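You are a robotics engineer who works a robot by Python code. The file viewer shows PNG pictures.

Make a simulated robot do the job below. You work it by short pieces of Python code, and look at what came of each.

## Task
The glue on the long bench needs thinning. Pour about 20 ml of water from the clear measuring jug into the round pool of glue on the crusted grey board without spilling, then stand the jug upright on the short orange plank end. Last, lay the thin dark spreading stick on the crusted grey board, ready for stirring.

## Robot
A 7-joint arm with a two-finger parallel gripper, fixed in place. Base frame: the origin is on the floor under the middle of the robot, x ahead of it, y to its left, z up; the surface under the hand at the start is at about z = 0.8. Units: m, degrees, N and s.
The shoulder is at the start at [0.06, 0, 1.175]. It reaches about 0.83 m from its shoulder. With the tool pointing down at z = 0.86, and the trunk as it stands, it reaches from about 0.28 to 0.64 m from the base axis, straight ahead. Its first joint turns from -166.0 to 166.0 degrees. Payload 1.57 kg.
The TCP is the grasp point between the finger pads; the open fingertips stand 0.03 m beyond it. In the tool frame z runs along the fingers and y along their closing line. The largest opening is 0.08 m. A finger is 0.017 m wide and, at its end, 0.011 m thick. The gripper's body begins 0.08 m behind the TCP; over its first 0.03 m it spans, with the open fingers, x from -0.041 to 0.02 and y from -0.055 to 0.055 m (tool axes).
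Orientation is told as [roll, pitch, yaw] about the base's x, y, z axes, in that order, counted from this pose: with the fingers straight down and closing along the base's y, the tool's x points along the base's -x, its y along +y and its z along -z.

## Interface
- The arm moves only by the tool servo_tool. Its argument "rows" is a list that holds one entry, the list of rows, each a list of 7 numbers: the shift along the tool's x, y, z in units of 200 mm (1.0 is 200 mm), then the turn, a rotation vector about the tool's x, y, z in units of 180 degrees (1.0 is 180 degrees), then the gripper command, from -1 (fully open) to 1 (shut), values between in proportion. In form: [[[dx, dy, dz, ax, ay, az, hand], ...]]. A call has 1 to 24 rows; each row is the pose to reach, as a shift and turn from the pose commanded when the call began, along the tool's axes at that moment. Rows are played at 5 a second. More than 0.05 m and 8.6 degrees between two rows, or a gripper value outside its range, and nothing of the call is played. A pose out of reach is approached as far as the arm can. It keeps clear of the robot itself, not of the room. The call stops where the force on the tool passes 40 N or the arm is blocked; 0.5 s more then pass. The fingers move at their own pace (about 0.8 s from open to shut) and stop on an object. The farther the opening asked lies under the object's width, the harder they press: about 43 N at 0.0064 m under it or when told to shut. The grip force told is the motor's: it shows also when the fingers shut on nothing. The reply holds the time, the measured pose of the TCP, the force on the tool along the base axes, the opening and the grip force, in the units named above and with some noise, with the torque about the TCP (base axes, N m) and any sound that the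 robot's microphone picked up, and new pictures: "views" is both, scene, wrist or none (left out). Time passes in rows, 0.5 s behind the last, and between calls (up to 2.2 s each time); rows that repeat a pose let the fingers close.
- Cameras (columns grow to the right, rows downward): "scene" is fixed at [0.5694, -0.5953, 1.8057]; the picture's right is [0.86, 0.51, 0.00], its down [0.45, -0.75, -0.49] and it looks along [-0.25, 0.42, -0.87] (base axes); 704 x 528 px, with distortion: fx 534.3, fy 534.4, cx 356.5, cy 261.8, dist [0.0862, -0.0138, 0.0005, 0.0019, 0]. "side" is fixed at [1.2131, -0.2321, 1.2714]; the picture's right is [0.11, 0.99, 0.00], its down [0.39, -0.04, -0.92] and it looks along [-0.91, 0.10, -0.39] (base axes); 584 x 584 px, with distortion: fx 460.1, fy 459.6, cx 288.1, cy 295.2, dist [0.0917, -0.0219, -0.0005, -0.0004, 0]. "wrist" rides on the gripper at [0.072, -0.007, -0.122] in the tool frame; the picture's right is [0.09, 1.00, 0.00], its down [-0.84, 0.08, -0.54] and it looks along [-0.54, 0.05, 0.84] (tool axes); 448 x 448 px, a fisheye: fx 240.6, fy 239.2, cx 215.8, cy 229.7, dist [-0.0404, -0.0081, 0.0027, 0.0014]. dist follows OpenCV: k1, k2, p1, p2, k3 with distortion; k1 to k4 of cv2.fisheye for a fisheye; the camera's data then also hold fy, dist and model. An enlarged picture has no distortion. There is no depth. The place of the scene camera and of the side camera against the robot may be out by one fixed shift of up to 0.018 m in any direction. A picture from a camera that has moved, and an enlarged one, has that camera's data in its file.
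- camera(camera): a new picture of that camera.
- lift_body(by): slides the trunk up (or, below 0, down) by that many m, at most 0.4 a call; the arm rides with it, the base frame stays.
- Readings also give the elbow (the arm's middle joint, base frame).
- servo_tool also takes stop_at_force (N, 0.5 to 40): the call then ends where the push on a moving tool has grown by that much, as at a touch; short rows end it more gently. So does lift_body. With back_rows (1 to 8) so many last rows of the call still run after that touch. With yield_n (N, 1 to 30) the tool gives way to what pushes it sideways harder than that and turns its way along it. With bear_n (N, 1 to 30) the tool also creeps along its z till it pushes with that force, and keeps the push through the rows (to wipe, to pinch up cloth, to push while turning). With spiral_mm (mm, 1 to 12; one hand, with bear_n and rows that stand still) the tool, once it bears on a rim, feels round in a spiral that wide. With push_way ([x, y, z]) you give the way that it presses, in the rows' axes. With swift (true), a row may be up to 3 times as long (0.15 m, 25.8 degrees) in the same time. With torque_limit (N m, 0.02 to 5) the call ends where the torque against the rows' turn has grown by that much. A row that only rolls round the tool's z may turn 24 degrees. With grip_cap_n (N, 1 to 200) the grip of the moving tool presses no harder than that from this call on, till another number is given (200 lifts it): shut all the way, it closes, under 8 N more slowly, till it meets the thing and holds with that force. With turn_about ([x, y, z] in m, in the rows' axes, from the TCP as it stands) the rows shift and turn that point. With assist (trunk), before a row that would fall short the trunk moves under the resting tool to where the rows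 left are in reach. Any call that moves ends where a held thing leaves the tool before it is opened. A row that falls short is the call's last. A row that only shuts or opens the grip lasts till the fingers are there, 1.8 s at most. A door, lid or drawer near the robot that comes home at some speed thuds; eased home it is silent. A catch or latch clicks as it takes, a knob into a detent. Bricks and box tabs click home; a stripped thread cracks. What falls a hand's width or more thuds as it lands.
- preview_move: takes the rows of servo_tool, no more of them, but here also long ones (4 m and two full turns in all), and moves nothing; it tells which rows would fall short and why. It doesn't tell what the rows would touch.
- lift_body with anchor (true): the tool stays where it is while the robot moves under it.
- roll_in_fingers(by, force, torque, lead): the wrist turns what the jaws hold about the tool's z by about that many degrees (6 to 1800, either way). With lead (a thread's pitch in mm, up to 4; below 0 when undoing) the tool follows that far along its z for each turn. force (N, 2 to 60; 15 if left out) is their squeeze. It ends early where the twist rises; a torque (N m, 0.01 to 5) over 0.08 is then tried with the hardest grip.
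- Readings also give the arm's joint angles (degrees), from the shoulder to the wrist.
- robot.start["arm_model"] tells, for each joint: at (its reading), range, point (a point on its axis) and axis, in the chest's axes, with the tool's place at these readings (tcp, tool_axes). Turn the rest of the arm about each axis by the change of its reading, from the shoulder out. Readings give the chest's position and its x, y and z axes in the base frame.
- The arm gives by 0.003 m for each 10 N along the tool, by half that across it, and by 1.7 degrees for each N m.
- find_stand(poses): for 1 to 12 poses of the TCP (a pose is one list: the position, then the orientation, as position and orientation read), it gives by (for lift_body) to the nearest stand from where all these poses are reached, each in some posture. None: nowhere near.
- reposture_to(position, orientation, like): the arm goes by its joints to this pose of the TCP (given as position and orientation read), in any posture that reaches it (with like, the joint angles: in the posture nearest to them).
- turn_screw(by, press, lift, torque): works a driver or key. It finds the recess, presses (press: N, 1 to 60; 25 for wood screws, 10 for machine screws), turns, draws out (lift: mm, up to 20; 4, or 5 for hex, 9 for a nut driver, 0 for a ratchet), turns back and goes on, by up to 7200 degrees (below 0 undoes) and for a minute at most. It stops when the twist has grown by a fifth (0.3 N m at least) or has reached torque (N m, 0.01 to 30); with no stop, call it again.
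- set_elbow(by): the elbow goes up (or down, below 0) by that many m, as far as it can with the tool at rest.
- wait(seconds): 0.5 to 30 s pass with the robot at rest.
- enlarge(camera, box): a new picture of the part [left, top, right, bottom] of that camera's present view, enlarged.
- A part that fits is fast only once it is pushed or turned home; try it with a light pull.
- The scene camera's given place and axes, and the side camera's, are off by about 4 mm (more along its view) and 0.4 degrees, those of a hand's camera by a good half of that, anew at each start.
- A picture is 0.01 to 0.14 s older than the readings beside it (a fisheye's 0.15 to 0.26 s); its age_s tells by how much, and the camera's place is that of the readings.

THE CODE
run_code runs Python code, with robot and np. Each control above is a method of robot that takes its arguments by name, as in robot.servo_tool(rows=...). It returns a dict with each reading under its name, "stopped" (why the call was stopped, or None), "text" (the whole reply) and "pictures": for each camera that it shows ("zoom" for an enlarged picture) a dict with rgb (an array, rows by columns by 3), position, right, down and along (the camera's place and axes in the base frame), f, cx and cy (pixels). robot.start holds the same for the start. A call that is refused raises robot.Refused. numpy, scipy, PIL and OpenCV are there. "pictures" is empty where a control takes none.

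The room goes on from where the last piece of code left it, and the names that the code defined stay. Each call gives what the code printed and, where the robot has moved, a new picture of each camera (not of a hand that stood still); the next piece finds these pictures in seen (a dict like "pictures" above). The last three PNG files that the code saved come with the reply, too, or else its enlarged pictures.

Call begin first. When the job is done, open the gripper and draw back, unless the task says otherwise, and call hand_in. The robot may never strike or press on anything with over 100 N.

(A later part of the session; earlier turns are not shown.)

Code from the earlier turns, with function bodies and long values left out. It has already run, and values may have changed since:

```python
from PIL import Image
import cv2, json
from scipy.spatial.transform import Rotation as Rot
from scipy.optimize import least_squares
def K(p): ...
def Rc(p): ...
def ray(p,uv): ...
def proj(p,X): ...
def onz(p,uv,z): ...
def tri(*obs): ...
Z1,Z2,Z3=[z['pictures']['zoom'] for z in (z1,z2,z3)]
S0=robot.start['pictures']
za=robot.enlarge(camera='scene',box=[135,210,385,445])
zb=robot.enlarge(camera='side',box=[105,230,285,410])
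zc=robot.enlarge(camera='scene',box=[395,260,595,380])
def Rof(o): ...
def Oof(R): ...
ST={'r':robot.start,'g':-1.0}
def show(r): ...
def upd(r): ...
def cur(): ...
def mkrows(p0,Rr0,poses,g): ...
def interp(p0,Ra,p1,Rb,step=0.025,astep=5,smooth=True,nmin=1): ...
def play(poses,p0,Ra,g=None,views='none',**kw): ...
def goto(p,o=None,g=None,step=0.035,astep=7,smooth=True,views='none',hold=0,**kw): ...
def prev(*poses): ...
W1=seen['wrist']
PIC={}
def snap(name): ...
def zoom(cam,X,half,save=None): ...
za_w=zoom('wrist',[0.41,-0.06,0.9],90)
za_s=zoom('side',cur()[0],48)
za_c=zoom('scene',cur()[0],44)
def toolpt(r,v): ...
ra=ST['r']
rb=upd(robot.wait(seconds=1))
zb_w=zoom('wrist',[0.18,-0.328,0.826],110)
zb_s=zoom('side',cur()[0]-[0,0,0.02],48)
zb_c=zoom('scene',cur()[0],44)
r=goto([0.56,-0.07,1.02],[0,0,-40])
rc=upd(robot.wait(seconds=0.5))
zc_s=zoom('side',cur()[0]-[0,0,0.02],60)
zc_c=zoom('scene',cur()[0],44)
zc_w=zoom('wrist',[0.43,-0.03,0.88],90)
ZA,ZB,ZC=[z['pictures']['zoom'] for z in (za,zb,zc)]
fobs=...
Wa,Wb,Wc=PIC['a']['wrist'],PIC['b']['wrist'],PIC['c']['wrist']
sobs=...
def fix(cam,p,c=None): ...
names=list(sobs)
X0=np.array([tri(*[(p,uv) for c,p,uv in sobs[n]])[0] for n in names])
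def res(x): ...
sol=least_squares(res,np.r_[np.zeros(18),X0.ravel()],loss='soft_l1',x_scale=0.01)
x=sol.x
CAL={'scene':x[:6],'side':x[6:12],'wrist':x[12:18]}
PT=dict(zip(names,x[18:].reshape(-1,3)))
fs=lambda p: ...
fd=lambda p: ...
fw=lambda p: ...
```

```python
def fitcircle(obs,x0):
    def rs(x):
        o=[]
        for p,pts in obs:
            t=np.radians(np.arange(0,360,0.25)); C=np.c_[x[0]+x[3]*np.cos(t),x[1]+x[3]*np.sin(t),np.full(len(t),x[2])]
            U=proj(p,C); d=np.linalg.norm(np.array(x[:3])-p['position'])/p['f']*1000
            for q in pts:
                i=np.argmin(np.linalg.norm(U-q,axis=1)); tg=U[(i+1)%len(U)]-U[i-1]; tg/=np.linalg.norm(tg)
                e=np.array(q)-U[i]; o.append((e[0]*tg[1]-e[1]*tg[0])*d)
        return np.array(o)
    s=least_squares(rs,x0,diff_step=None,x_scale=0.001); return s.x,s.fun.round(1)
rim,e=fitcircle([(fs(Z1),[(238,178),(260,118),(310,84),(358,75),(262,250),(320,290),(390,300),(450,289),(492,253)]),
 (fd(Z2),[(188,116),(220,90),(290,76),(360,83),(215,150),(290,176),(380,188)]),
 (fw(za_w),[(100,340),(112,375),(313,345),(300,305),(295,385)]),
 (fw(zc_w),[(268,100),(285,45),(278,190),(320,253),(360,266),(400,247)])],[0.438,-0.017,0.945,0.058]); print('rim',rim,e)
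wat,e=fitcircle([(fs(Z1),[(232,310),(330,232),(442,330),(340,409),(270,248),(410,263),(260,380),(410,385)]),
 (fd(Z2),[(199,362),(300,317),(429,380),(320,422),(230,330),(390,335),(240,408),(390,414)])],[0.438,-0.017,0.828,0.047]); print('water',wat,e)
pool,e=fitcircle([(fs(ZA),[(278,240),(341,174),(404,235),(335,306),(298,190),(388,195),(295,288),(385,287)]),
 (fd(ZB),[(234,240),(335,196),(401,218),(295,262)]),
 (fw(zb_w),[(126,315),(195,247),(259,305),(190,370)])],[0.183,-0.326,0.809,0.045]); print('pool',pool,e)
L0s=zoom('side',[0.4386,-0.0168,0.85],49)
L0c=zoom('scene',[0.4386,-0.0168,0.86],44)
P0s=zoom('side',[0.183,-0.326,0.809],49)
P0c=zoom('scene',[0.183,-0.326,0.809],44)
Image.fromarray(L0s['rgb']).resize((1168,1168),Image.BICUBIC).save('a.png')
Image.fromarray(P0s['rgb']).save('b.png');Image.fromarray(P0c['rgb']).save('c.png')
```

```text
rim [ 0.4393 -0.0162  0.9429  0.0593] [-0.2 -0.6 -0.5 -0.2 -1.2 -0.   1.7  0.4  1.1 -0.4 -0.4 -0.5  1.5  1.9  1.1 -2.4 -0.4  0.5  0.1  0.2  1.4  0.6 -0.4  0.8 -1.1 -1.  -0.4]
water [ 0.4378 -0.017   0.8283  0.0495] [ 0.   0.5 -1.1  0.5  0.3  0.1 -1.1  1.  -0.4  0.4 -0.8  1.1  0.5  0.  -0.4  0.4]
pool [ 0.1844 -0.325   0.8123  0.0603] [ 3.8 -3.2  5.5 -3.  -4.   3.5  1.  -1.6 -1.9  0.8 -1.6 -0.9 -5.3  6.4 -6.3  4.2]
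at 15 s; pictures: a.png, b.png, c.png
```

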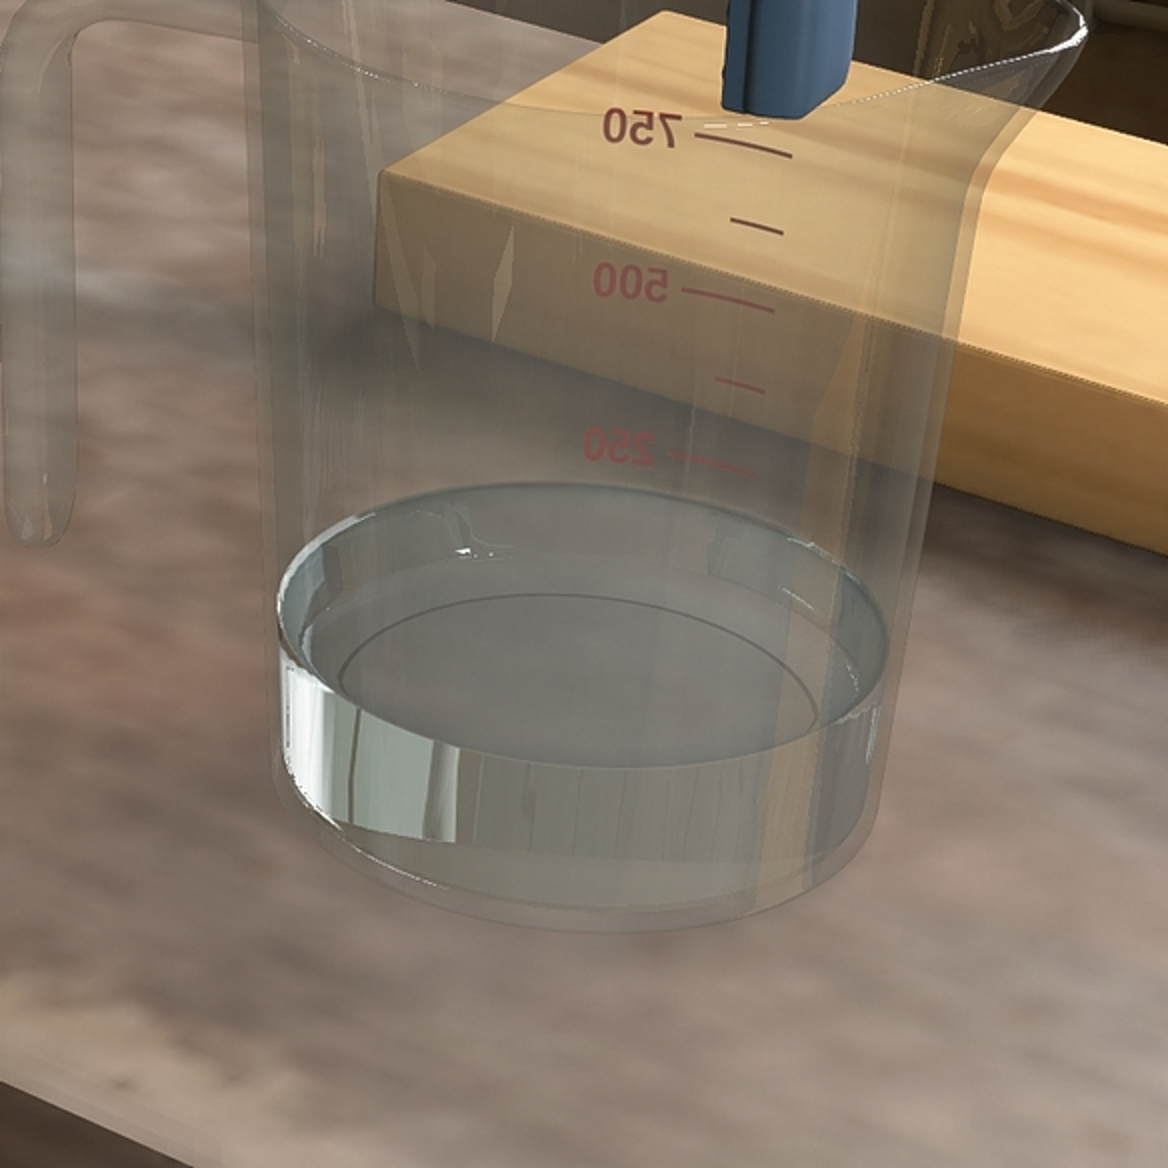

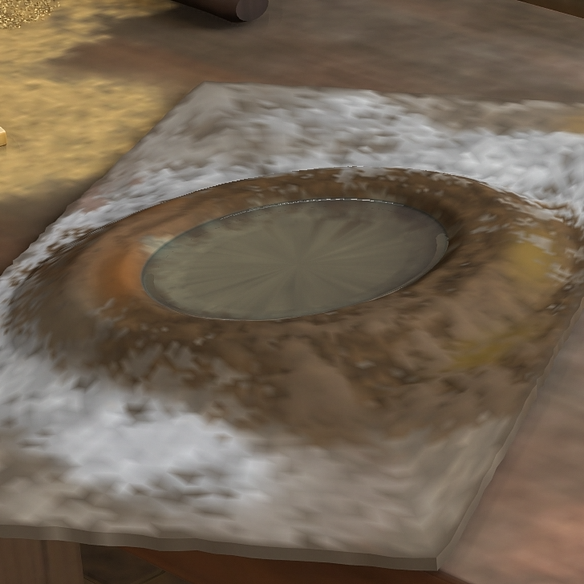

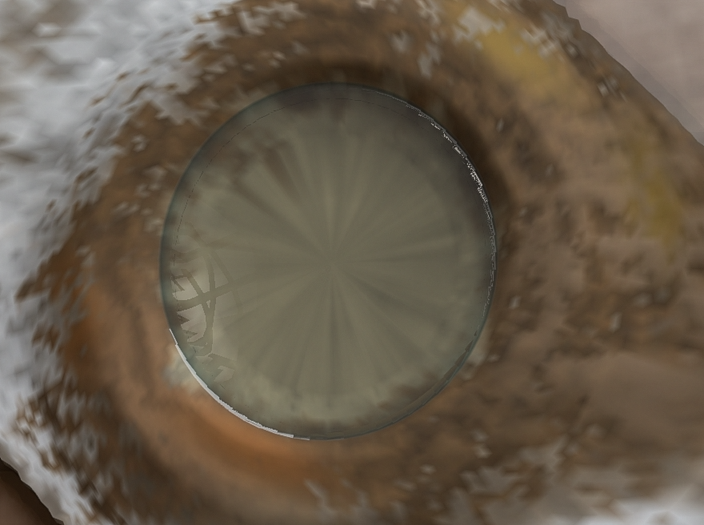

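```python
JC=np.array([0.4385,-0.0166,0.795]); fa=64.3
F=np.array([np.cos(np.radians(fa)),np.sin(np.radians(fa)),0]); N=np.array([-F[1],F[0],0]); U=np.array([0,0,1.])
def onplane(p,uv,P0,n):
    d=ray(p,uv); return p['position']+d*((P0-p['position'])@n)/(d@n)
for uv in [(110,337),(110,300),(109,250),(108,200),(108,160),(118,132),(150,127),(185,130),(505,143),(466,205),(486,172)]:
    X=onplane(fd(Z2),uv,JC,N)-JC; print('side',uv,round(X@F,4),round(X[2],4))
for uv in [(183,423),(186,360),(195,310),(215,285),(255,262),(497,107)]:
    X=onplane(fs(Z1),uv,JC,N)-JC; print('scene',uv,round(X@F,4),round(X[2],4))
for uv in [(217,122),(215,160),(212,225),(210,262),(205,437)]:
    for zz in [0.83,0.9,0.935]:
        X=onz(fw(za_w),uv,zz)-JC; print('wrist',uv,zz,round(X@F,4),round(X@N,4))
# marks
def oncone(p,uv,far=True,r0=0.0495,z0=0.8283,sl=0.062):
    d=ray(p,uv); ts=np.arange(0.6,1.3,0.0001); X=p['position']+ts[:,None]*d
    g=np.hypot(X[:,0]-JC[0],X[:,1]-JC[1])-(r0+sl*(X[:,2]-z0)); i=np.where(np.diff(np.sign(g)))[0]
    return X[i[-1] if far else i[0]]
for nm,uv in [('750',(743,144)),('625',(757,226)),('500',(728,299)),('375',(740,385)),('250',(712,463))]:
    print(nm,oncone(fd(L0s),np.array(uv)/2-.25,r0=0.0515))
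print('water far',oncone(fd(L0s),np.array((560,483))/2),'near',oncone(fd(L0s),np.array((630,769))/2,False))
print('bottom inner near',oncone(fd(L0s),np.array((610,910))/2,False),'outer',oncone(fd(L0s),np.array((610,933))/2,False,r0=0.051))
LIP=np.array([-0.1666,0,-0.059])
def pourpose(lip,f,t):
    R=Rof([0,t,f]); return np.array(lip)-R@LIP,R
for f in (64,90,105):
    print(f); prev(([0.397,-0.102,1.05],[0,0,64]),pourpose([0.25,-0.25,1.03],f,20),pourpose([0.184,-0.335,0.93],f,45),pourpose([0.184,-0.335,0.86],f,65),pourpose([0.184,-0.335,0.86],f,78))
```

```text
side (110, 337) -0.0935 0.0327
side (110, 300) -0.0938 0.0514
side (109, 250) -0.0947 0.0761
side (108, 200) -0.0955 0.1003
side (108, 160) -0.0958 0.1193
side (118, 132) -0.0915 0.1331
side (150, 127) -0.0772 0.1373
side (185, 130) -0.0617 0.138
side (505, 143) 0.072 0.1499
side (466, 205) 0.0588 0.1204
side (486, 172) 0.0656 0.1362
scene (183, 423) -0.0901 0.0213
scene (186, 360) -0.0947 0.087
scene (195, 310) -0.0942 0.1307
scene (215, 285) -0.0848 0.143
scene (255, 262) -0.0634 0.1424
scene (497, 107) 0.0685 0.1537
wrist (217, 122) 0.83 -0.0945 -0.0006
wrist (217, 122) 0.9 -0.1156 -0.0001
wrist (217, 122) 0.935 -0.1261 0.0002
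wrist (215, 160) 0.83 -0.0689 -0.001
wrist (215, 160) 0.9 -0.0953 -0.0004
wrist (215, 160) 0.935 -0.1085 -0.0001
wrist (212, 225) 0.83 -0.0197 -0.0015
wrist (212, 225) 0.9 -0.0564 -0.0008
wrist (212, 225) 0.935 -0.0748 -0.0004
wrist (210, 262) 0.83 0.0118 -0.002
wrist (210, 262) 0.9 -0.0315 -0.0012
wrist (210, 262) 0.935 -0.0532 -0.0008
wrist (205, 437) 0.83 0.2104 -0.0011
wrist (205, 437) 0.9 0.1253 -0.0005
wrist (205, 437) 0.935 0.0828 -0.0002
750 [0.3951 0.018  0.8936]
625 [0.3983 0.0205 0.8798]
500 [0.3965 0.0169 0.8655]
375 [0.3996 0.0191 0.8506]
250 [0.3979 0.0157 0.835 ]
water far [ 0.3897 -0.0086  0.8283] near [ 0.4879 -0.0211  0.8288]
bottom inner near [ 0.4861 -0.0223  0.802 ] outer [ 0.4874 -0.0224  0.7986]
64
every row is in reach
90
every row is in reach
105
every row is in reach
at 15 s; pictures: scene, wrist, side
```

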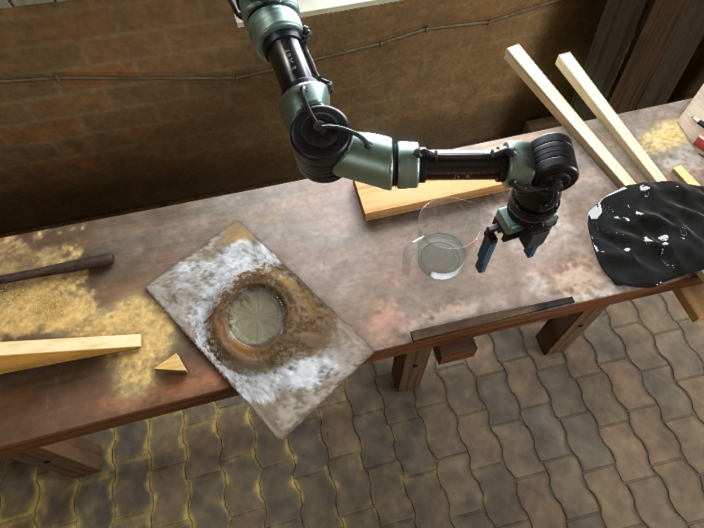

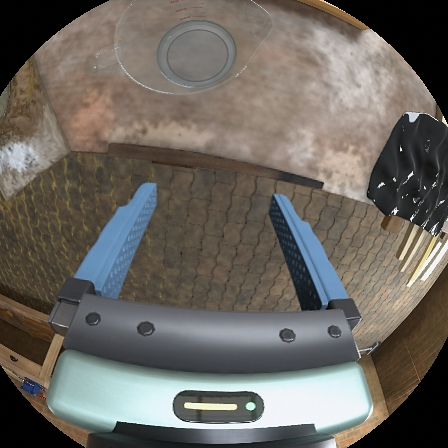

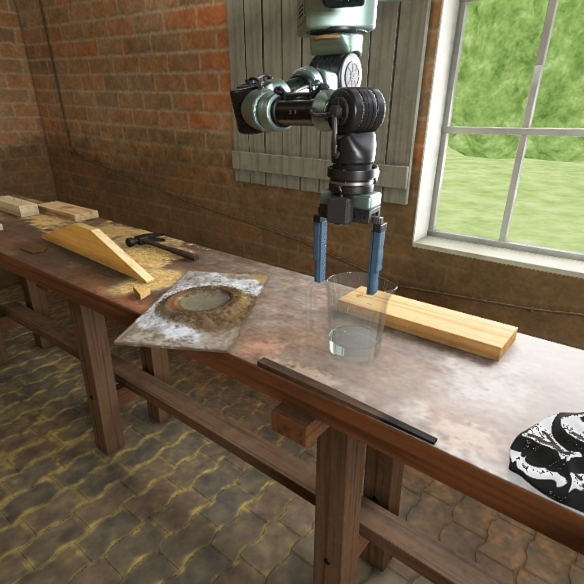

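```python
r=goto([0.52,-0.10,1.05],[0,0,-20])
G=JC-0.095*F-0.0005*N; G[2]=0.885
r=goto([G[0],G[1],1.02],[0,0,fa],g=-0.4); show(r)
def ftmean(n=3,s=5):
    a=[]
    for i in range(n):
        r=upd(robot.wait(seconds=s)); a.append(r['ft_force']+r['wrist_torque'])
    a=np.array(a); print(a); print('mean',a.mean(0)); return a.mean(0)
ft0=ftmean(4,5); print(ST['r']['text'])
r=goto([G[0],G[1],0.94],[0,0,fa],stop_at_force=5); show(r)
z=zoom('wrist',G+[0,0,0.0],70)
z=zoom('side',G+[0,0,0.02],60)
z=zoom('scene',G+[0,0,0.02],50)
```

```text
{'stopped': None, 'clock': 20.8, 'position': [0.3977, -0.1021, 1.0198], 'orientation': [0.0, -0.4, 64.0], 'ft_force': [0.9, 0.0, 0.3], 'wrist_torque': [0.01, -0.01, -0.03], 'finger_gap': 0.056, 'gripper_force': 0.1, 'joint angles': [77.4, 79.7, -95.1, 118.8, 78.6, -90.2, -22.4], 'elbow': [0.1521, -0.2803, 1.2509], 'chest position': [0.0013, -0.0005, 1.3046]}
[[-0.9  -0.2   1.2   0.    0.01 -0.01]
 [-0.3   0.6   0.    0.   -0.02  0.02]
 [ 0.   -0.1   0.   -0.03  0.04  0.01]
 [-0.7   0.8   0.7  -0.01  0.01  0.01]]
mean [-0.475   0.275   0.475  -0.01    0.01    0.0075]
clock: 40.8
position: [0.3979, -0.102, 1.0198]
orientation: [0.0, -0.4, 63.9]
ft_force: [-0.7, 0.8, 0.7]
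mean force: [0.09, 0.14, -0.01]
wrist_torque: [-0.01, 0.01, 0.01]
finger_gap: 0.056
gripper_force: 0.0
joint angles: [77.4, 79.7, -95.1, 118.8, 78.7, -90.2, -22.3]
elbow: [0.1521, -0.2803, 1.2509]
trunk travel left (down, up): [-0.677, 0.313]
chest position: [0.0014, -0.0005, 1.3046]
chest axes: [[1.0, 0.0, 0.0], [0.0, 1.0, 0.0], [0.0, 0.0, 1.0]]
{'stopped': None, 'clock': 44.5, 'position': [0.3955, -0.1006, 0.9385], 'orientation': [0.3, 0.2, 64.5], 'ft_force': [0.2, 0.7, 0.2], 'wrist_torque': [0.0, 0.0, 0.02], 'finger_gap': 0.056, 'gripper_force': 0.1, 'joint angles': [76.8, 74.2, -105.4, 114.0, 69.4, -83.1, -24.0], 'elbow': [0.1531, -0.273, 1.2108], 'chest position': [0.0009, 0.0001, 1.3012]}
at 45 s; pictures: scene, wrist, side, 058_zoom.png, 059_zoom.png, 060_zoom.png
```

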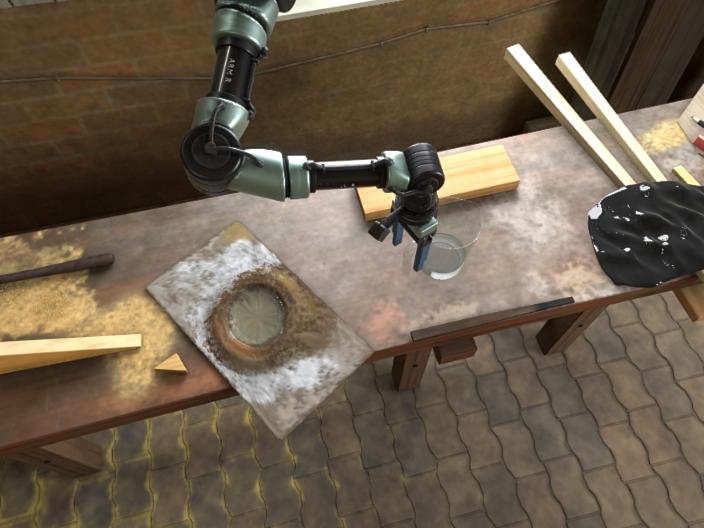

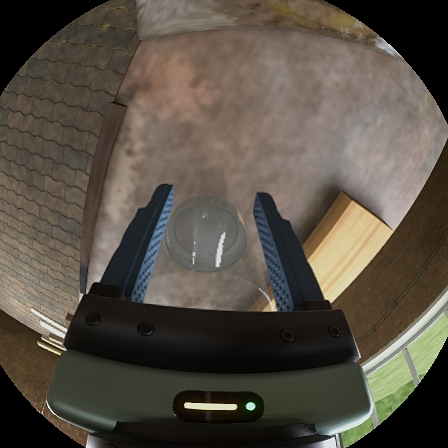

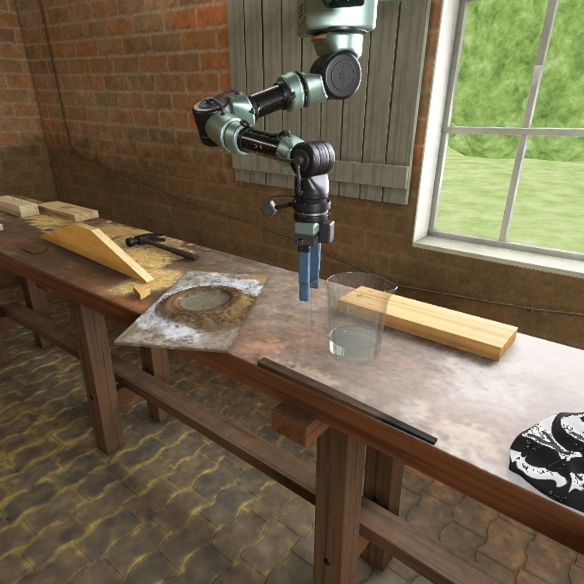

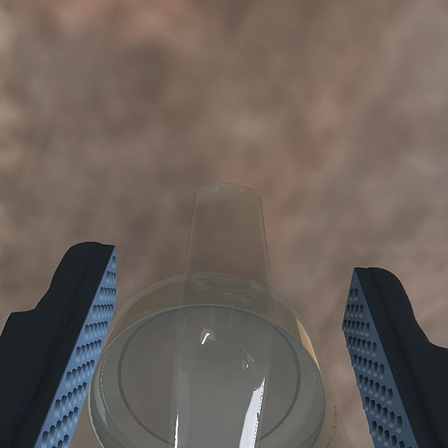

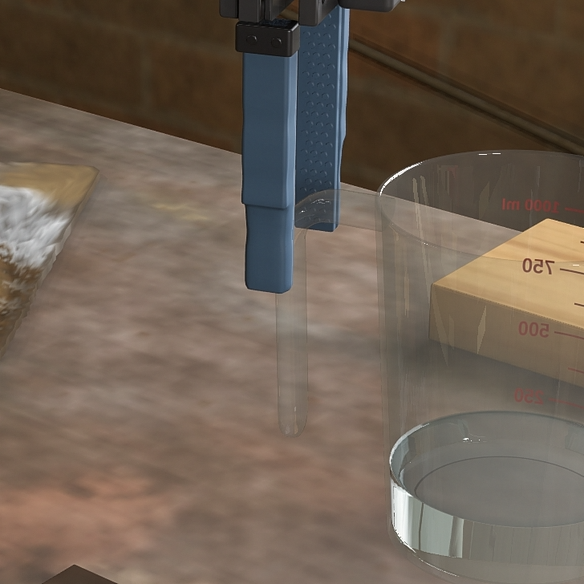

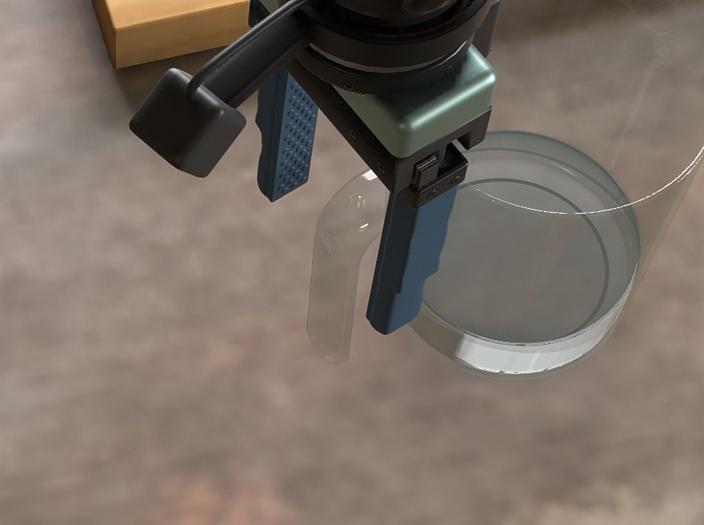

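```python
def ftmean(n=3,s=5):
    a=[]
    for i in range(n):
        r=upd(robot.wait(seconds=s)); a.append(r['mean force'])
    a=np.array(a); print(a[:,2],'mean',a.mean(0)); return a.mean(0)
ft0=ftmean(4,10)
G=JC-0.095*F+0.0002*N; G[2]=0.885
r=goto(G,[0,0,fa],stop_at_force=5); show(r)
print('err F,N',(cur()[0]-G)@F,(cur()[0]-G)@N)
z=zoom('wrist',G+[0,0,0.0],70)
z=zoom('side',G+[0,0,0.02],60)
z=zoom('scene',G+[0,0,0.02],50)
```

```text
[ 0.03  0.01 -0.05 -0.05] mean [ 0.0025 -0.02   -0.015 ]
{'stopped': None, 'clock': 87.1, 'position': [0.3977, -0.1026, 0.8855], 'orientation': [0.3, 0.2, 64.5], 'ft_force': [-0.8, 0.3, 0.1], 'wrist_torque': [-0.02, -0.05, -0.01], 'finger_gap': 0.056, 'gripper_force': 0.1, 'joint angles': [76.0, 69.4, -110.6, 107.6, 63.9, -78.2, -26.4], 'elbow': [0.1533, -0.2624, 1.1862], 'chest position': [0.0009, 0.0001, 1.3012]}
err F,N -0.00018591448487167482 -0.000730738804587484
at 87 s; pictures: scene, wrist, side, 068_zoom.png, 069_zoom.png, 070_zoom.png
```

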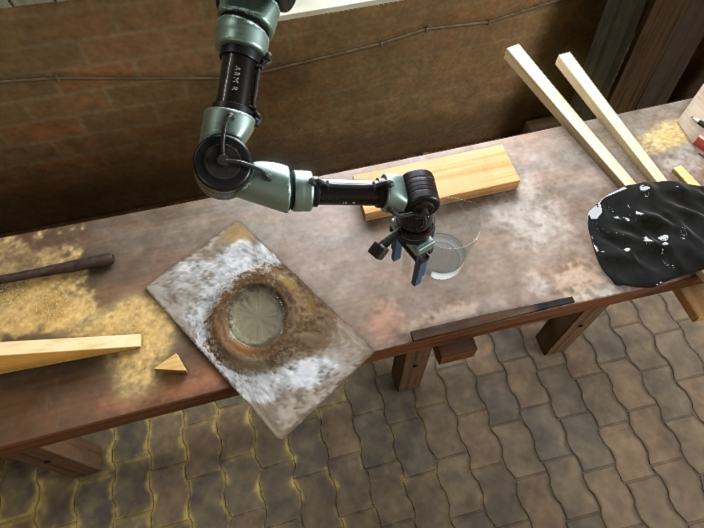

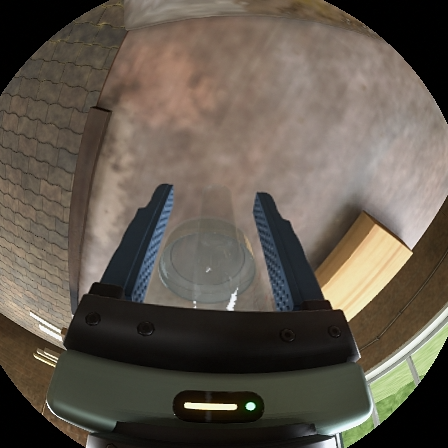

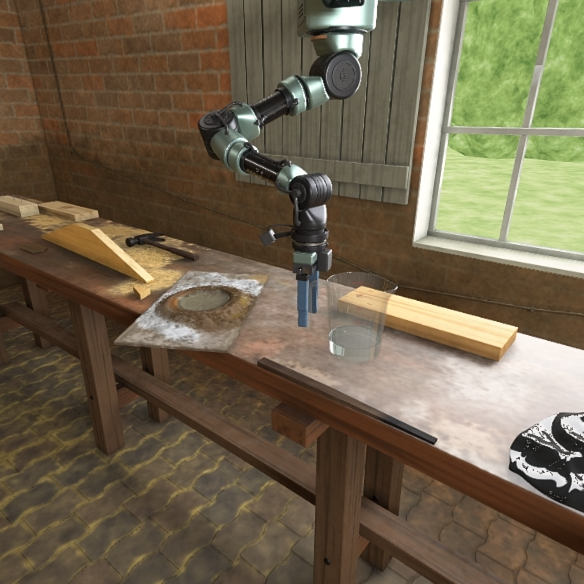

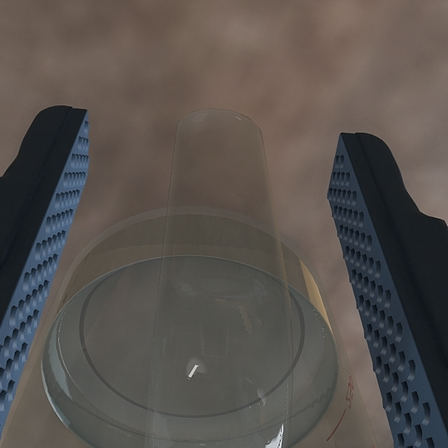

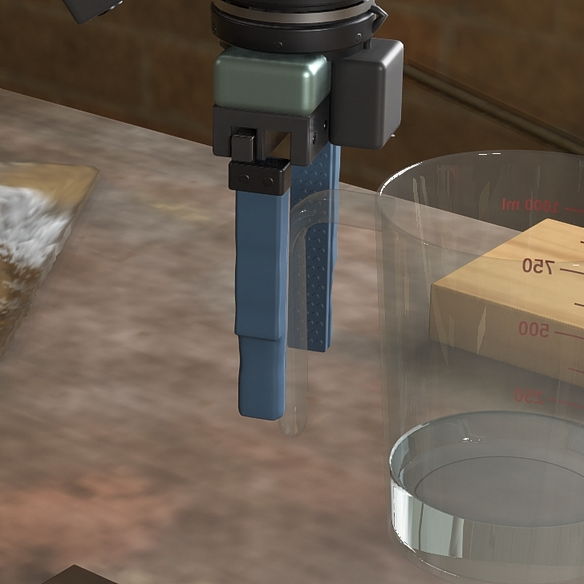

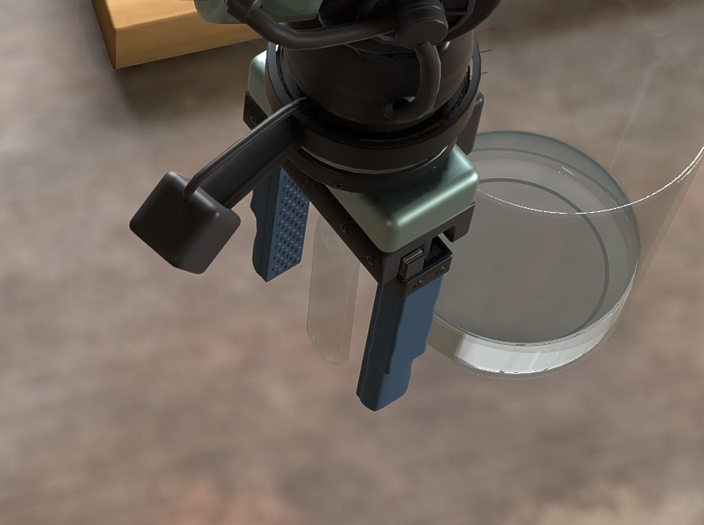

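```python
r=goto(cur()[0]+0.0018*F+0.0008*N,[0,0,fa],hold=1); show(r)
def grip(gs,**kw):
    ST['g']=gs[-1]
    return upd(robot.servo_tool(rows=[[[0,0,0,0,0,0,float(g)] for g in gs]],views='none',**kw))
r=grip([-0.2,0.0,0.15,0.25,0.35,0.45,0.55,0.7,1,1,1]); print(r['text'])
rg=r
zg_w=zoom('wrist',G+[0,0,0.0],90)
zg_s=zoom('side',[0.43,-0.035,0.87],62)
zg_c=zoom('scene',[0.43,-0.035,0.87],56)
```

```text
{'stopped': None, 'clock': 87.6, 'position': [0.4005, -0.1018, 0.8861], 'orientation': [-0.5, -0.2, 64.1], 'ft_force': [0.1, 0.3, -0.1], 'wrist_torque': [-0.02, -0.04, 0.02], 'finger_gap': 0.056, 'gripper_force': 0.0, 'joint angles': [76.3, 69.4, -110.7, 108.5, 63.0, -78.1, -25.2], 'elbow': [0.1543, -0.2646, 1.1867], 'chest position': [0.0008, 0.0001, 1.3012]}
clock: 91.0
position: [0.4006, -0.1018, 0.8858]
orientation: [-0.2, -0.2, 64.2]
ft_force: [0.4, -0.5, 0.2]
mean force: [-0.07, -0.19, 0.19]
wrist_torque: [-0.08, 0.11, -0.02]
finger_gap: 0.022
gripper_force: 42.7
joint angles: [76.2, 69.3, -110.6, 108.2, 63.3, -78.1, -25.6]
elbow: [0.1543, -0.2646, 1.1867]
joints allow a turn about the tool's z of: [240.0, -150.0]
trunk travel left (down, up): [-0.677, 0.313]
chest position: [0.001, 0.0001, 1.3012]
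chest axes: [[1.0, 0.0, -0.0001], [0.0, 1.0, 0.0], [0.0001, 0.0, 1.0]]
at 91 s; pictures: scene, wrist, side, 075_zoom.png, 076_zoom.png, 077_zoom.png
```

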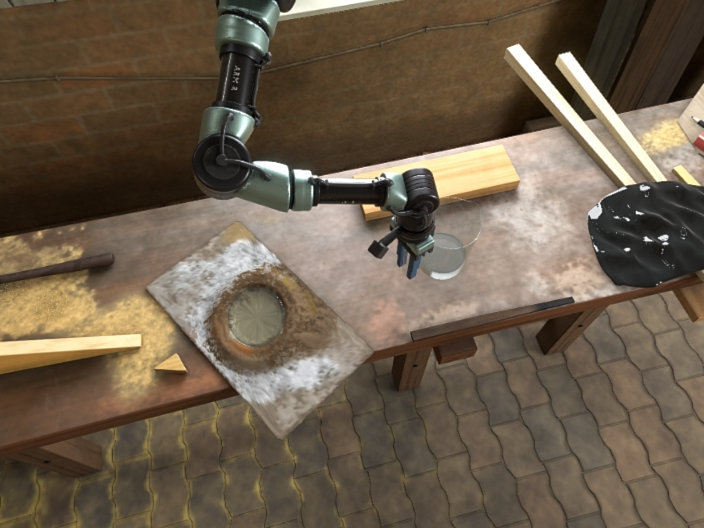

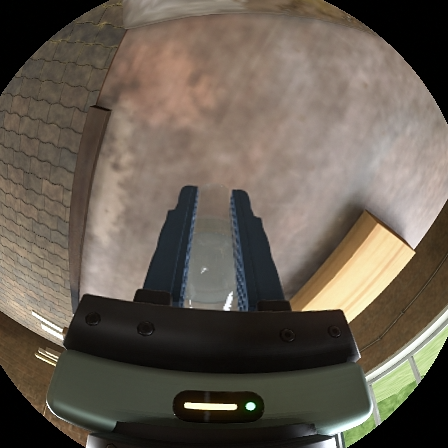

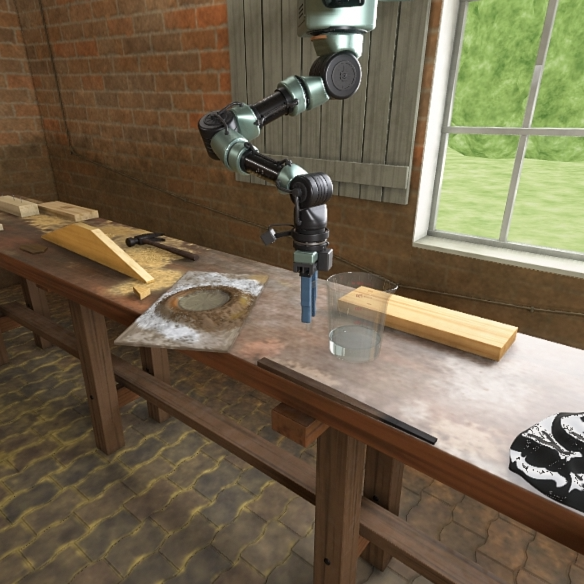

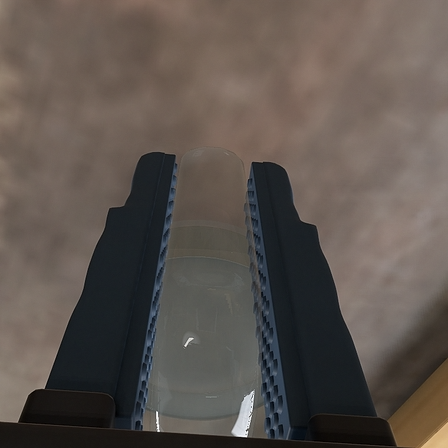

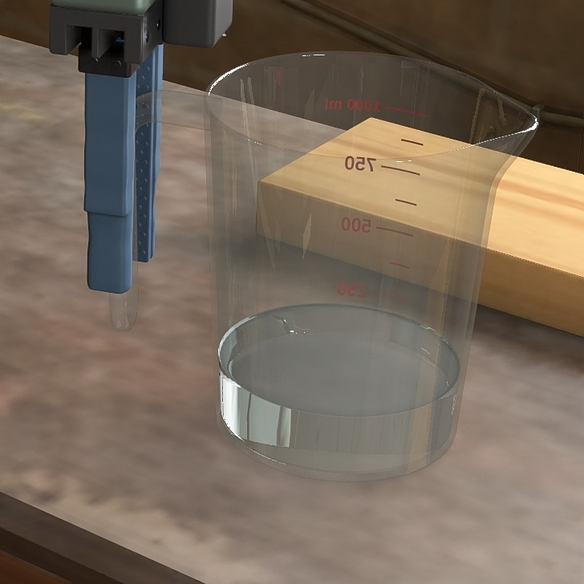

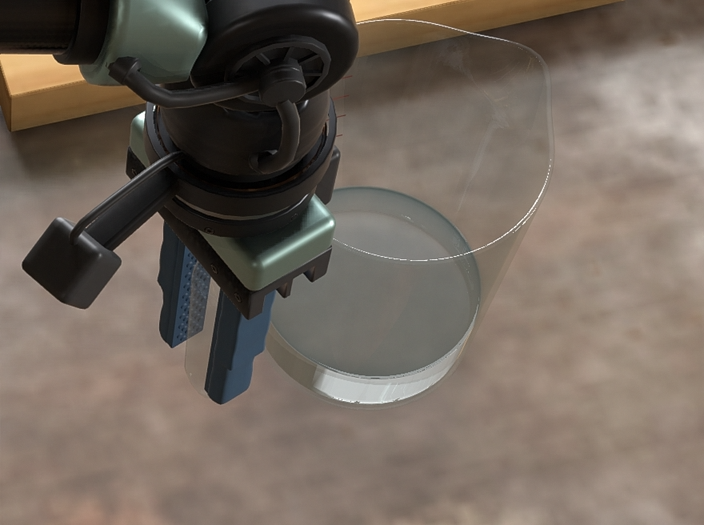

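```python
pg,Rg=cur()
r=goto(pg+[0,0,0.04],Rg,step=0.005); show(r)
ft1=ftmean(6,10); show(ST['r']); r1=ST['r']
z1_s=zoom('side',[0.43,-0.035,0.91],62)
z1_c=zoom('scene',[0.43,-0.035,0.91],56)
```

```text
{'stopped': None, 'clock': 93.8, 'position': [0.3971, -0.1033, 0.9268], 'orientation': [-0.5, -0.5, 64.2], 'ft_force': [0.6, 0.0, -3.0], 'wrist_torque': [-0.25, 0.13, 0.02], 'finger_gap': 0.022, 'gripper_force': 43.0, 'joint angles': [77.3, 72.9, -106.9, 113.0, 67.2, -81.3, -24.3], 'elbow': [0.1497, -0.2696, 1.2074], 'chest position': [0.001, 0.0001, 1.3033]}
[-3.54 -3.62 -3.6  -3.51 -3.56 -3.48] mean [-0.02   -0.0083 -3.5517]
{'stopped': None, 'clock': 153.8, 'position': [0.3972, -0.1032, 0.9265], 'orientation': [-0.5, -0.5, 64.2], 'ft_force': [-0.4, 0.5, -3.6], 'wrist_torque': [-0.26, 0.12, 0.02], 'finger_gap': 0.022, 'gripper_force': 42.7, 'joint angles': [77.3, 72.9, -107.0, 112.9, 67.1, -81.3, -24.3], 'elbow': [0.1497, -0.2696, 1.2074], 'chest position': [0.0011, 0.0002, 1.3033]}
at 154 s; pictures: scene, wrist, side, 086_zoom.png, 087_zoom.png
```

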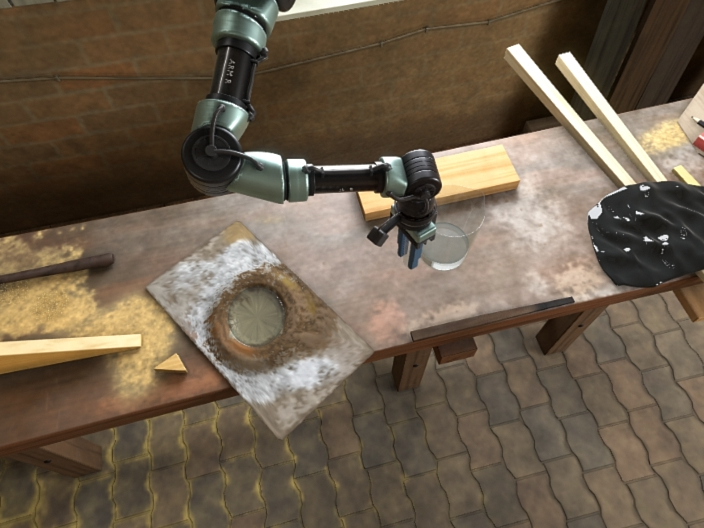

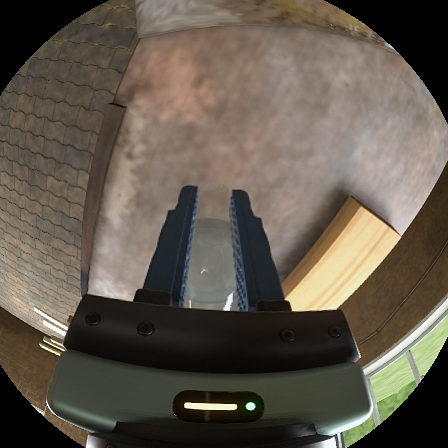

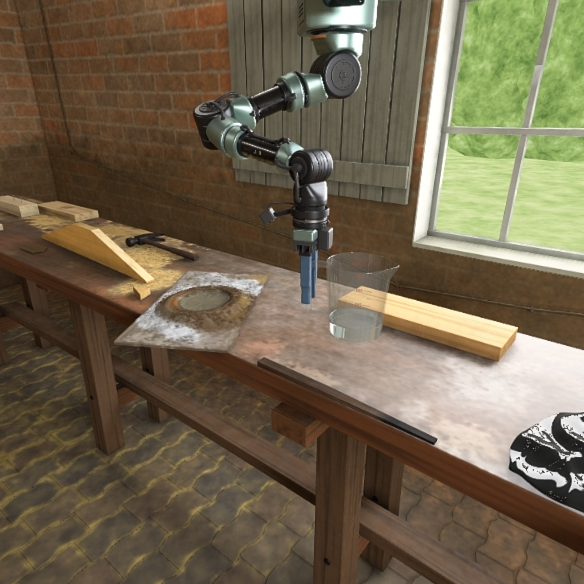

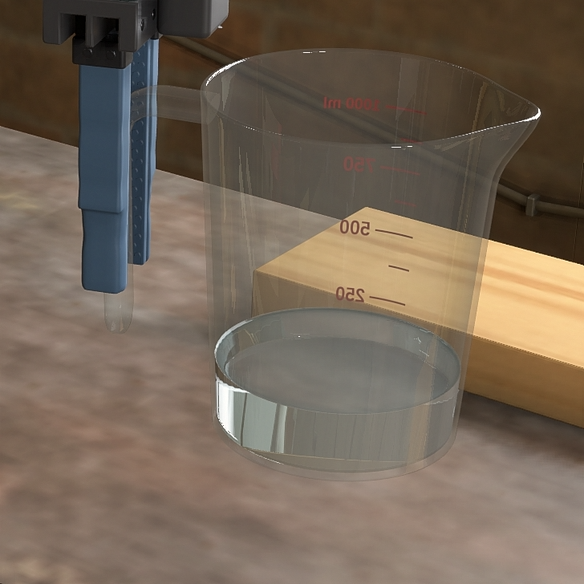

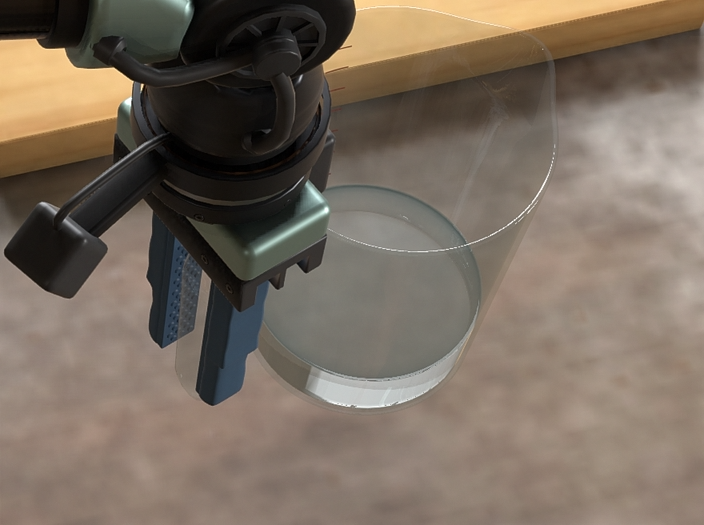

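```python
# jug frame (f,n,u) in tool frame
Rj_w=np.c_[F,N,U]; JC[2]=0.7975
Tj_R=Rg.T@Rj_w; Tj_p=Rg.T@(JC-pg)
def jugpose(r=None):
    r=r or ST['r']; p=np.array(r['position']);R=Rof(r['orientation']); return p+R@Tj_p,R@Tj_R
LIPj=np.array([0.072,0,0.1475])
print('lip seen',tri((fd(z1_s),(541,113)),(fs(z1_c),(545,44))),'model',jugpose(r1)[0]+jugpose(r1)[1]@LIPj)
print('lip seen grip',tri((fd(zg_s),(538,120)),(fs(zg_c),(540,55))),'model',jugpose(rg)[0]+jugpose(rg)[1]@LIPj)
def rin(h): return 0.0495+0.062*(h-0.031)
def overlay(p,cam,r=None,extra=()):
    q=fix(cam,p); im=p['rgb'].copy(); o,R=jugpose(r); t=np.radians(np.arange(0,360,6))
    for h,rr in [(0.0,0.0485),(0.1455,0.058)]:
        for u in proj(q,o+np.c_[rr*np.cos(t),rr*np.sin(t),np.full(len(t),h)]@R.T): cv2.circle(im,tuple(int(round(a)) for a in u),1,(0,255,0),-1)
    for X in [o+R@LIPj,*extra]: cv2.circle(im,tuple(int(round(a)) for a in proj(q,X)),2,(255,0,0),-1)
    return im
Image.fromarray(overlay(z1_s,'side',r1)).save('a.png');Image.fromarray(overlay(z1_c,'scene',r1)).save('b.png')
g=np.arange(-0.06,0.06,0.001)+0.0005; hh=np.arange(0.0045,0.1455,0.001)+0.0005
XX,YY,HH=np.meshgrid(g,g,hh,indexing='ij'); m=np.hypot(XX,YY)<rin(HH); VX,VH=XX[m],HH[m]
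print('V0',(VH<0.031).sum()/1000)
def Vret(t,pt):
    t=np.radians(t); lv=-pt[0]*np.sin(t)+pt[1]*np.cos(t); return ((-VX*np.sin(t)+VH*np.cos(t))<lv).sum()/1000
for t in range(56,80,2): print(t,'tip',Vret(t,(0.071,0.1465)),'root',Vret(t,(0.0555,0.118)),'plain rim',Vret(t,(0.0566,0.1455)))
```

```text
lip seen (array([0.4686, 0.0477, 0.9849]), [0.1, 0.1]) model [0.4659 0.0467 0.9865]
lip seen grip (array([0.4688, 0.0481, 0.9451]), [0.3, 0.3]) model [0.4697 0.0483 0.945 ]
V0 193.444
56 tip 321.484 root 285.198 plain rim 473.046
58 tip 277.592 root 254.84 plain rim 428.196
60 tip 235.956 root 227.15 plain rim 384.508
62 tip 197.186 root 200.246 plain rim 341.936
64 tip 161.31 root 174.732 plain rim 300.954
66 tip 128.18 root 150.798 plain rim 261.784
68 tip 98.16 root 128.174 plain rim 224.426
70 tip 71.386 root 107.286 plain rim 189.396
72 tip 48.51 root 87.362 plain rim 156.024
74 tip 29.416 root 69.246 plain rim 125.012
76 tip 14.64 root 52.074 plain rim 95.882
78 tip 4.524 root 37.578 plain rim 70.358
at 154 s; pictures: a.png, b.png
```

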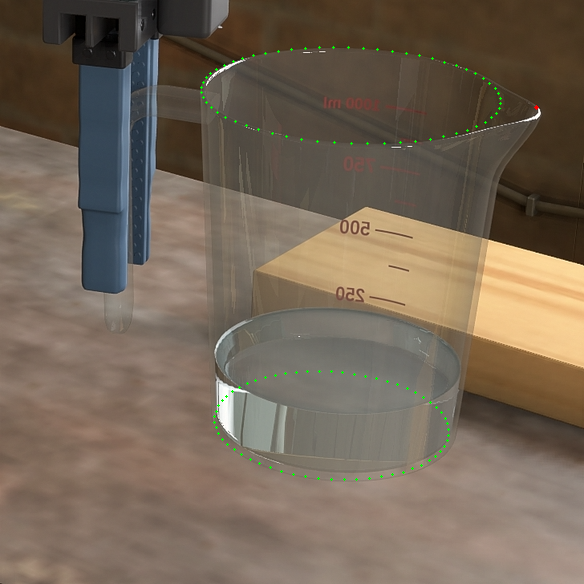

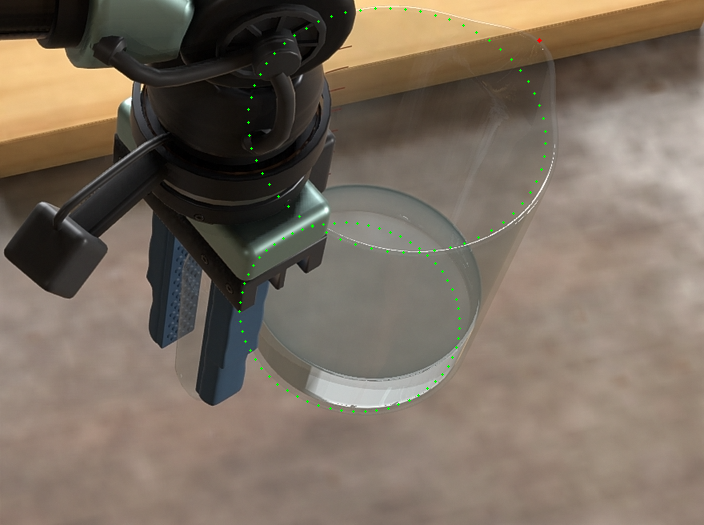

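```python
LIP=Tj_p+Tj_R@LIPj; print(LIP)
def lipnow(): p,R=cur(); return p+R@LIP
def tiltnow():
    o,R=jugpose(); return np.degrees(np.arctan2(-R[2,0],R[2,2])), np.degrees(np.arcsin(R[2,1]))
def lipmove(lip,f,t,n=24,**kw):
    p0,Ra=cur(); l0=p0+Ra@LIP; o0=Oof(Ra); o1=np.array([0,t,f])
    s=(1-np.cos(np.pi*np.arange(1,n+1)/n))/2; ps=[]
    for a in s:
        R=Rof(o0+(o1-o0)*a); ps.append((l0+(np.array(lip)-l0)*a-R@LIP,R))
    return play(ps,p0,Ra,**kw)
r=lipmove(lipnow()+[-0.01,-0.02,0.06],fa,0,n=14); show(r)
r=lipmove([0.33,-0.20,1.03],78,12); show(r)
r=lipmove([0.184,-0.335,0.99],90,30); show(r)
r=lipmove([0.184,-0.335,0.95],90,42,n=16); show(r)
print(lipnow(),tiltnow())
```

```text
[-0.1654  0.0029 -0.0586]
{'stopped': None, 'clock': 157.3, 'position': [0.3878, -0.1232, 0.9879], 'orientation': [0.1, 0.6, 64.3], 'ft_force': [0.6, -0.6, -3.2], 'wrist_torque': [-0.27, 0.14, 0.0], 'finger_gap': 0.022, 'gripper_force': 42.9, 'joint angles': [80.5, 79.5, -100.3, 117.9, 75.7, -86.5, -25.4], 'elbow': [0.1375, -0.2833, 1.2412], 'chest position': [0.0, 0.0004, 1.3018]}
{'stopped': None, 'clock': 162.3, 'position': [0.2978, -0.3694, 1.0063], 'orientation': [-0.2, 11.8, 77.7], 'ft_force': [0.3, -0.2, -2.6], 'wrist_torque': [-0.33, 0.11, -0.01], 'finger_gap': 0.022, 'gripper_force': 42.7, 'joint angles': [104.6, 88.3, -102.6, 104.5, 73.4, -81.0, -75.0], 'elbow': [0.0154, -0.2956, 1.2902], 'chest position': [0.001, 0.0012, 1.3055]}
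{'stopped': None, 'clock': 167.4, 'position': [0.1861, -0.5094, 1.0225], 'orientation': [-0.1, 29.9, 90.1], 'ft_force': [-0.7, -0.5, -3.5], 'wrist_torque': [-0.24, 0.0, 0.02], 'finger_gap': 0.022, 'gripper_force': 42.6, 'joint angles': [121.6, 94.4, -107.8, 102.3, 59.2, -64.1, -98.1], 'elbow': [-0.0756, -0.2722, 1.3123], 'chest position': [0.0001, 0.0001, 1.2978]}
{'stopped': None, 'clock': 170.8, 'position': [0.1874, -0.4959, 1.015], 'orientation': [0.4, 41.8, 90.4], 'ft_force': [-1.0, -0.3, -4.2], 'wrist_torque': [-0.18, -0.02, -0.01], 'finger_gap': 0.022, 'gripper_force': 43.3, 'joint angles': [123.2, 92.0, -112.4, 112.1, 37.9, -67.6, -82.6], 'elbow': [-0.0799, -0.2656, 1.2967], 'chest position': [0.0001, 0.0001, 1.2978]}
[ 0.1838 -0.3335  0.9485] (np.float64(42.00093750328313), np.float64(0.5141966581804563))
at 171 s; pictures: scene, wrist, side
```

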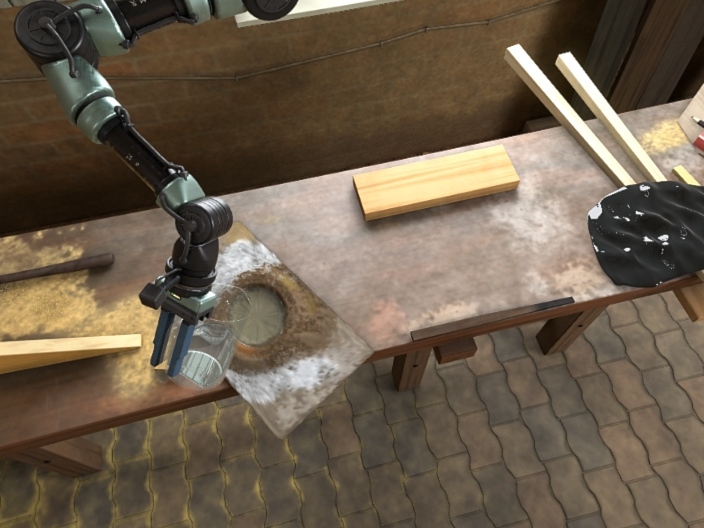

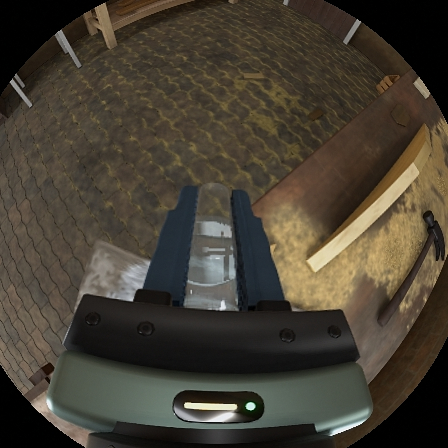

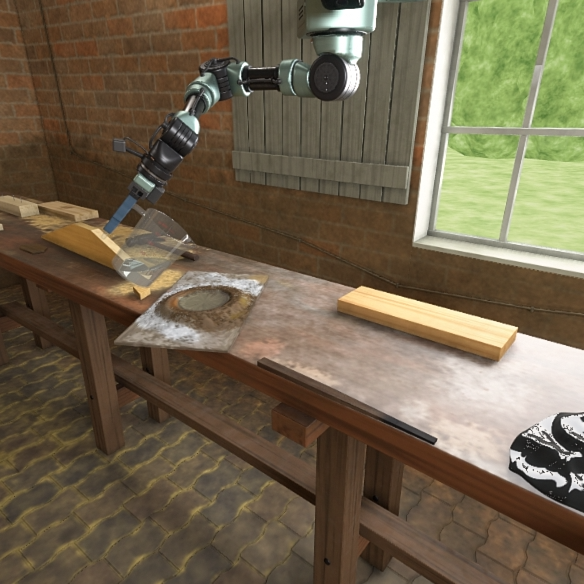

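```python
r=lipmove([0.184,-0.335,0.895],90,54,n=24); show(r)
r=upd(robot.wait(seconds=2))
print(lipnow(),tiltnow())
PC=np.array([0.1835,-0.3255,0.81])
def look(extra=True):
    a=zoom('side',[0.184,-0.385,0.868],60)
    b=zoom('scene',[0.184,-0.36,0.85],56)
    return a,b
a,b=look()
Image.fromarray(a['rgb']).resize((1000,1000),Image.BICUBIC).save('a.png');Image.fromarray(overlay(a,'side',extra=[PC])).save('b.png');Image.fromarray(overlay(b,'scene',extra=[PC])).save('c.png')
```

```text
{'stopped': None, 'clock': 175.9, 'position': [0.1869, -0.4794, 0.9948], 'orientation': [-0.3, 54.0, 89.9], 'ft_force': [-0.5, -0.2, -4.1], 'wrist_torque': [-0.09, 0.01, -0.01], 'finger_gap': 0.022, 'gripper_force': 42.7, 'joint angles': [123.6, 85.9, -120.3, 117.0, 14.3, -74.6, -70.4], 'elbow': [-0.0822, -0.2616, 1.2621], 'chest position': [0.0001, 0.0002, 1.2978]}
[ 0.184  -0.3347  0.8954] (np.float64(54.20006010465368), np.float64(0.022327935111293887))
at 178 s; pictures: scene, wrist, side, a.png, b.png, c.png
```

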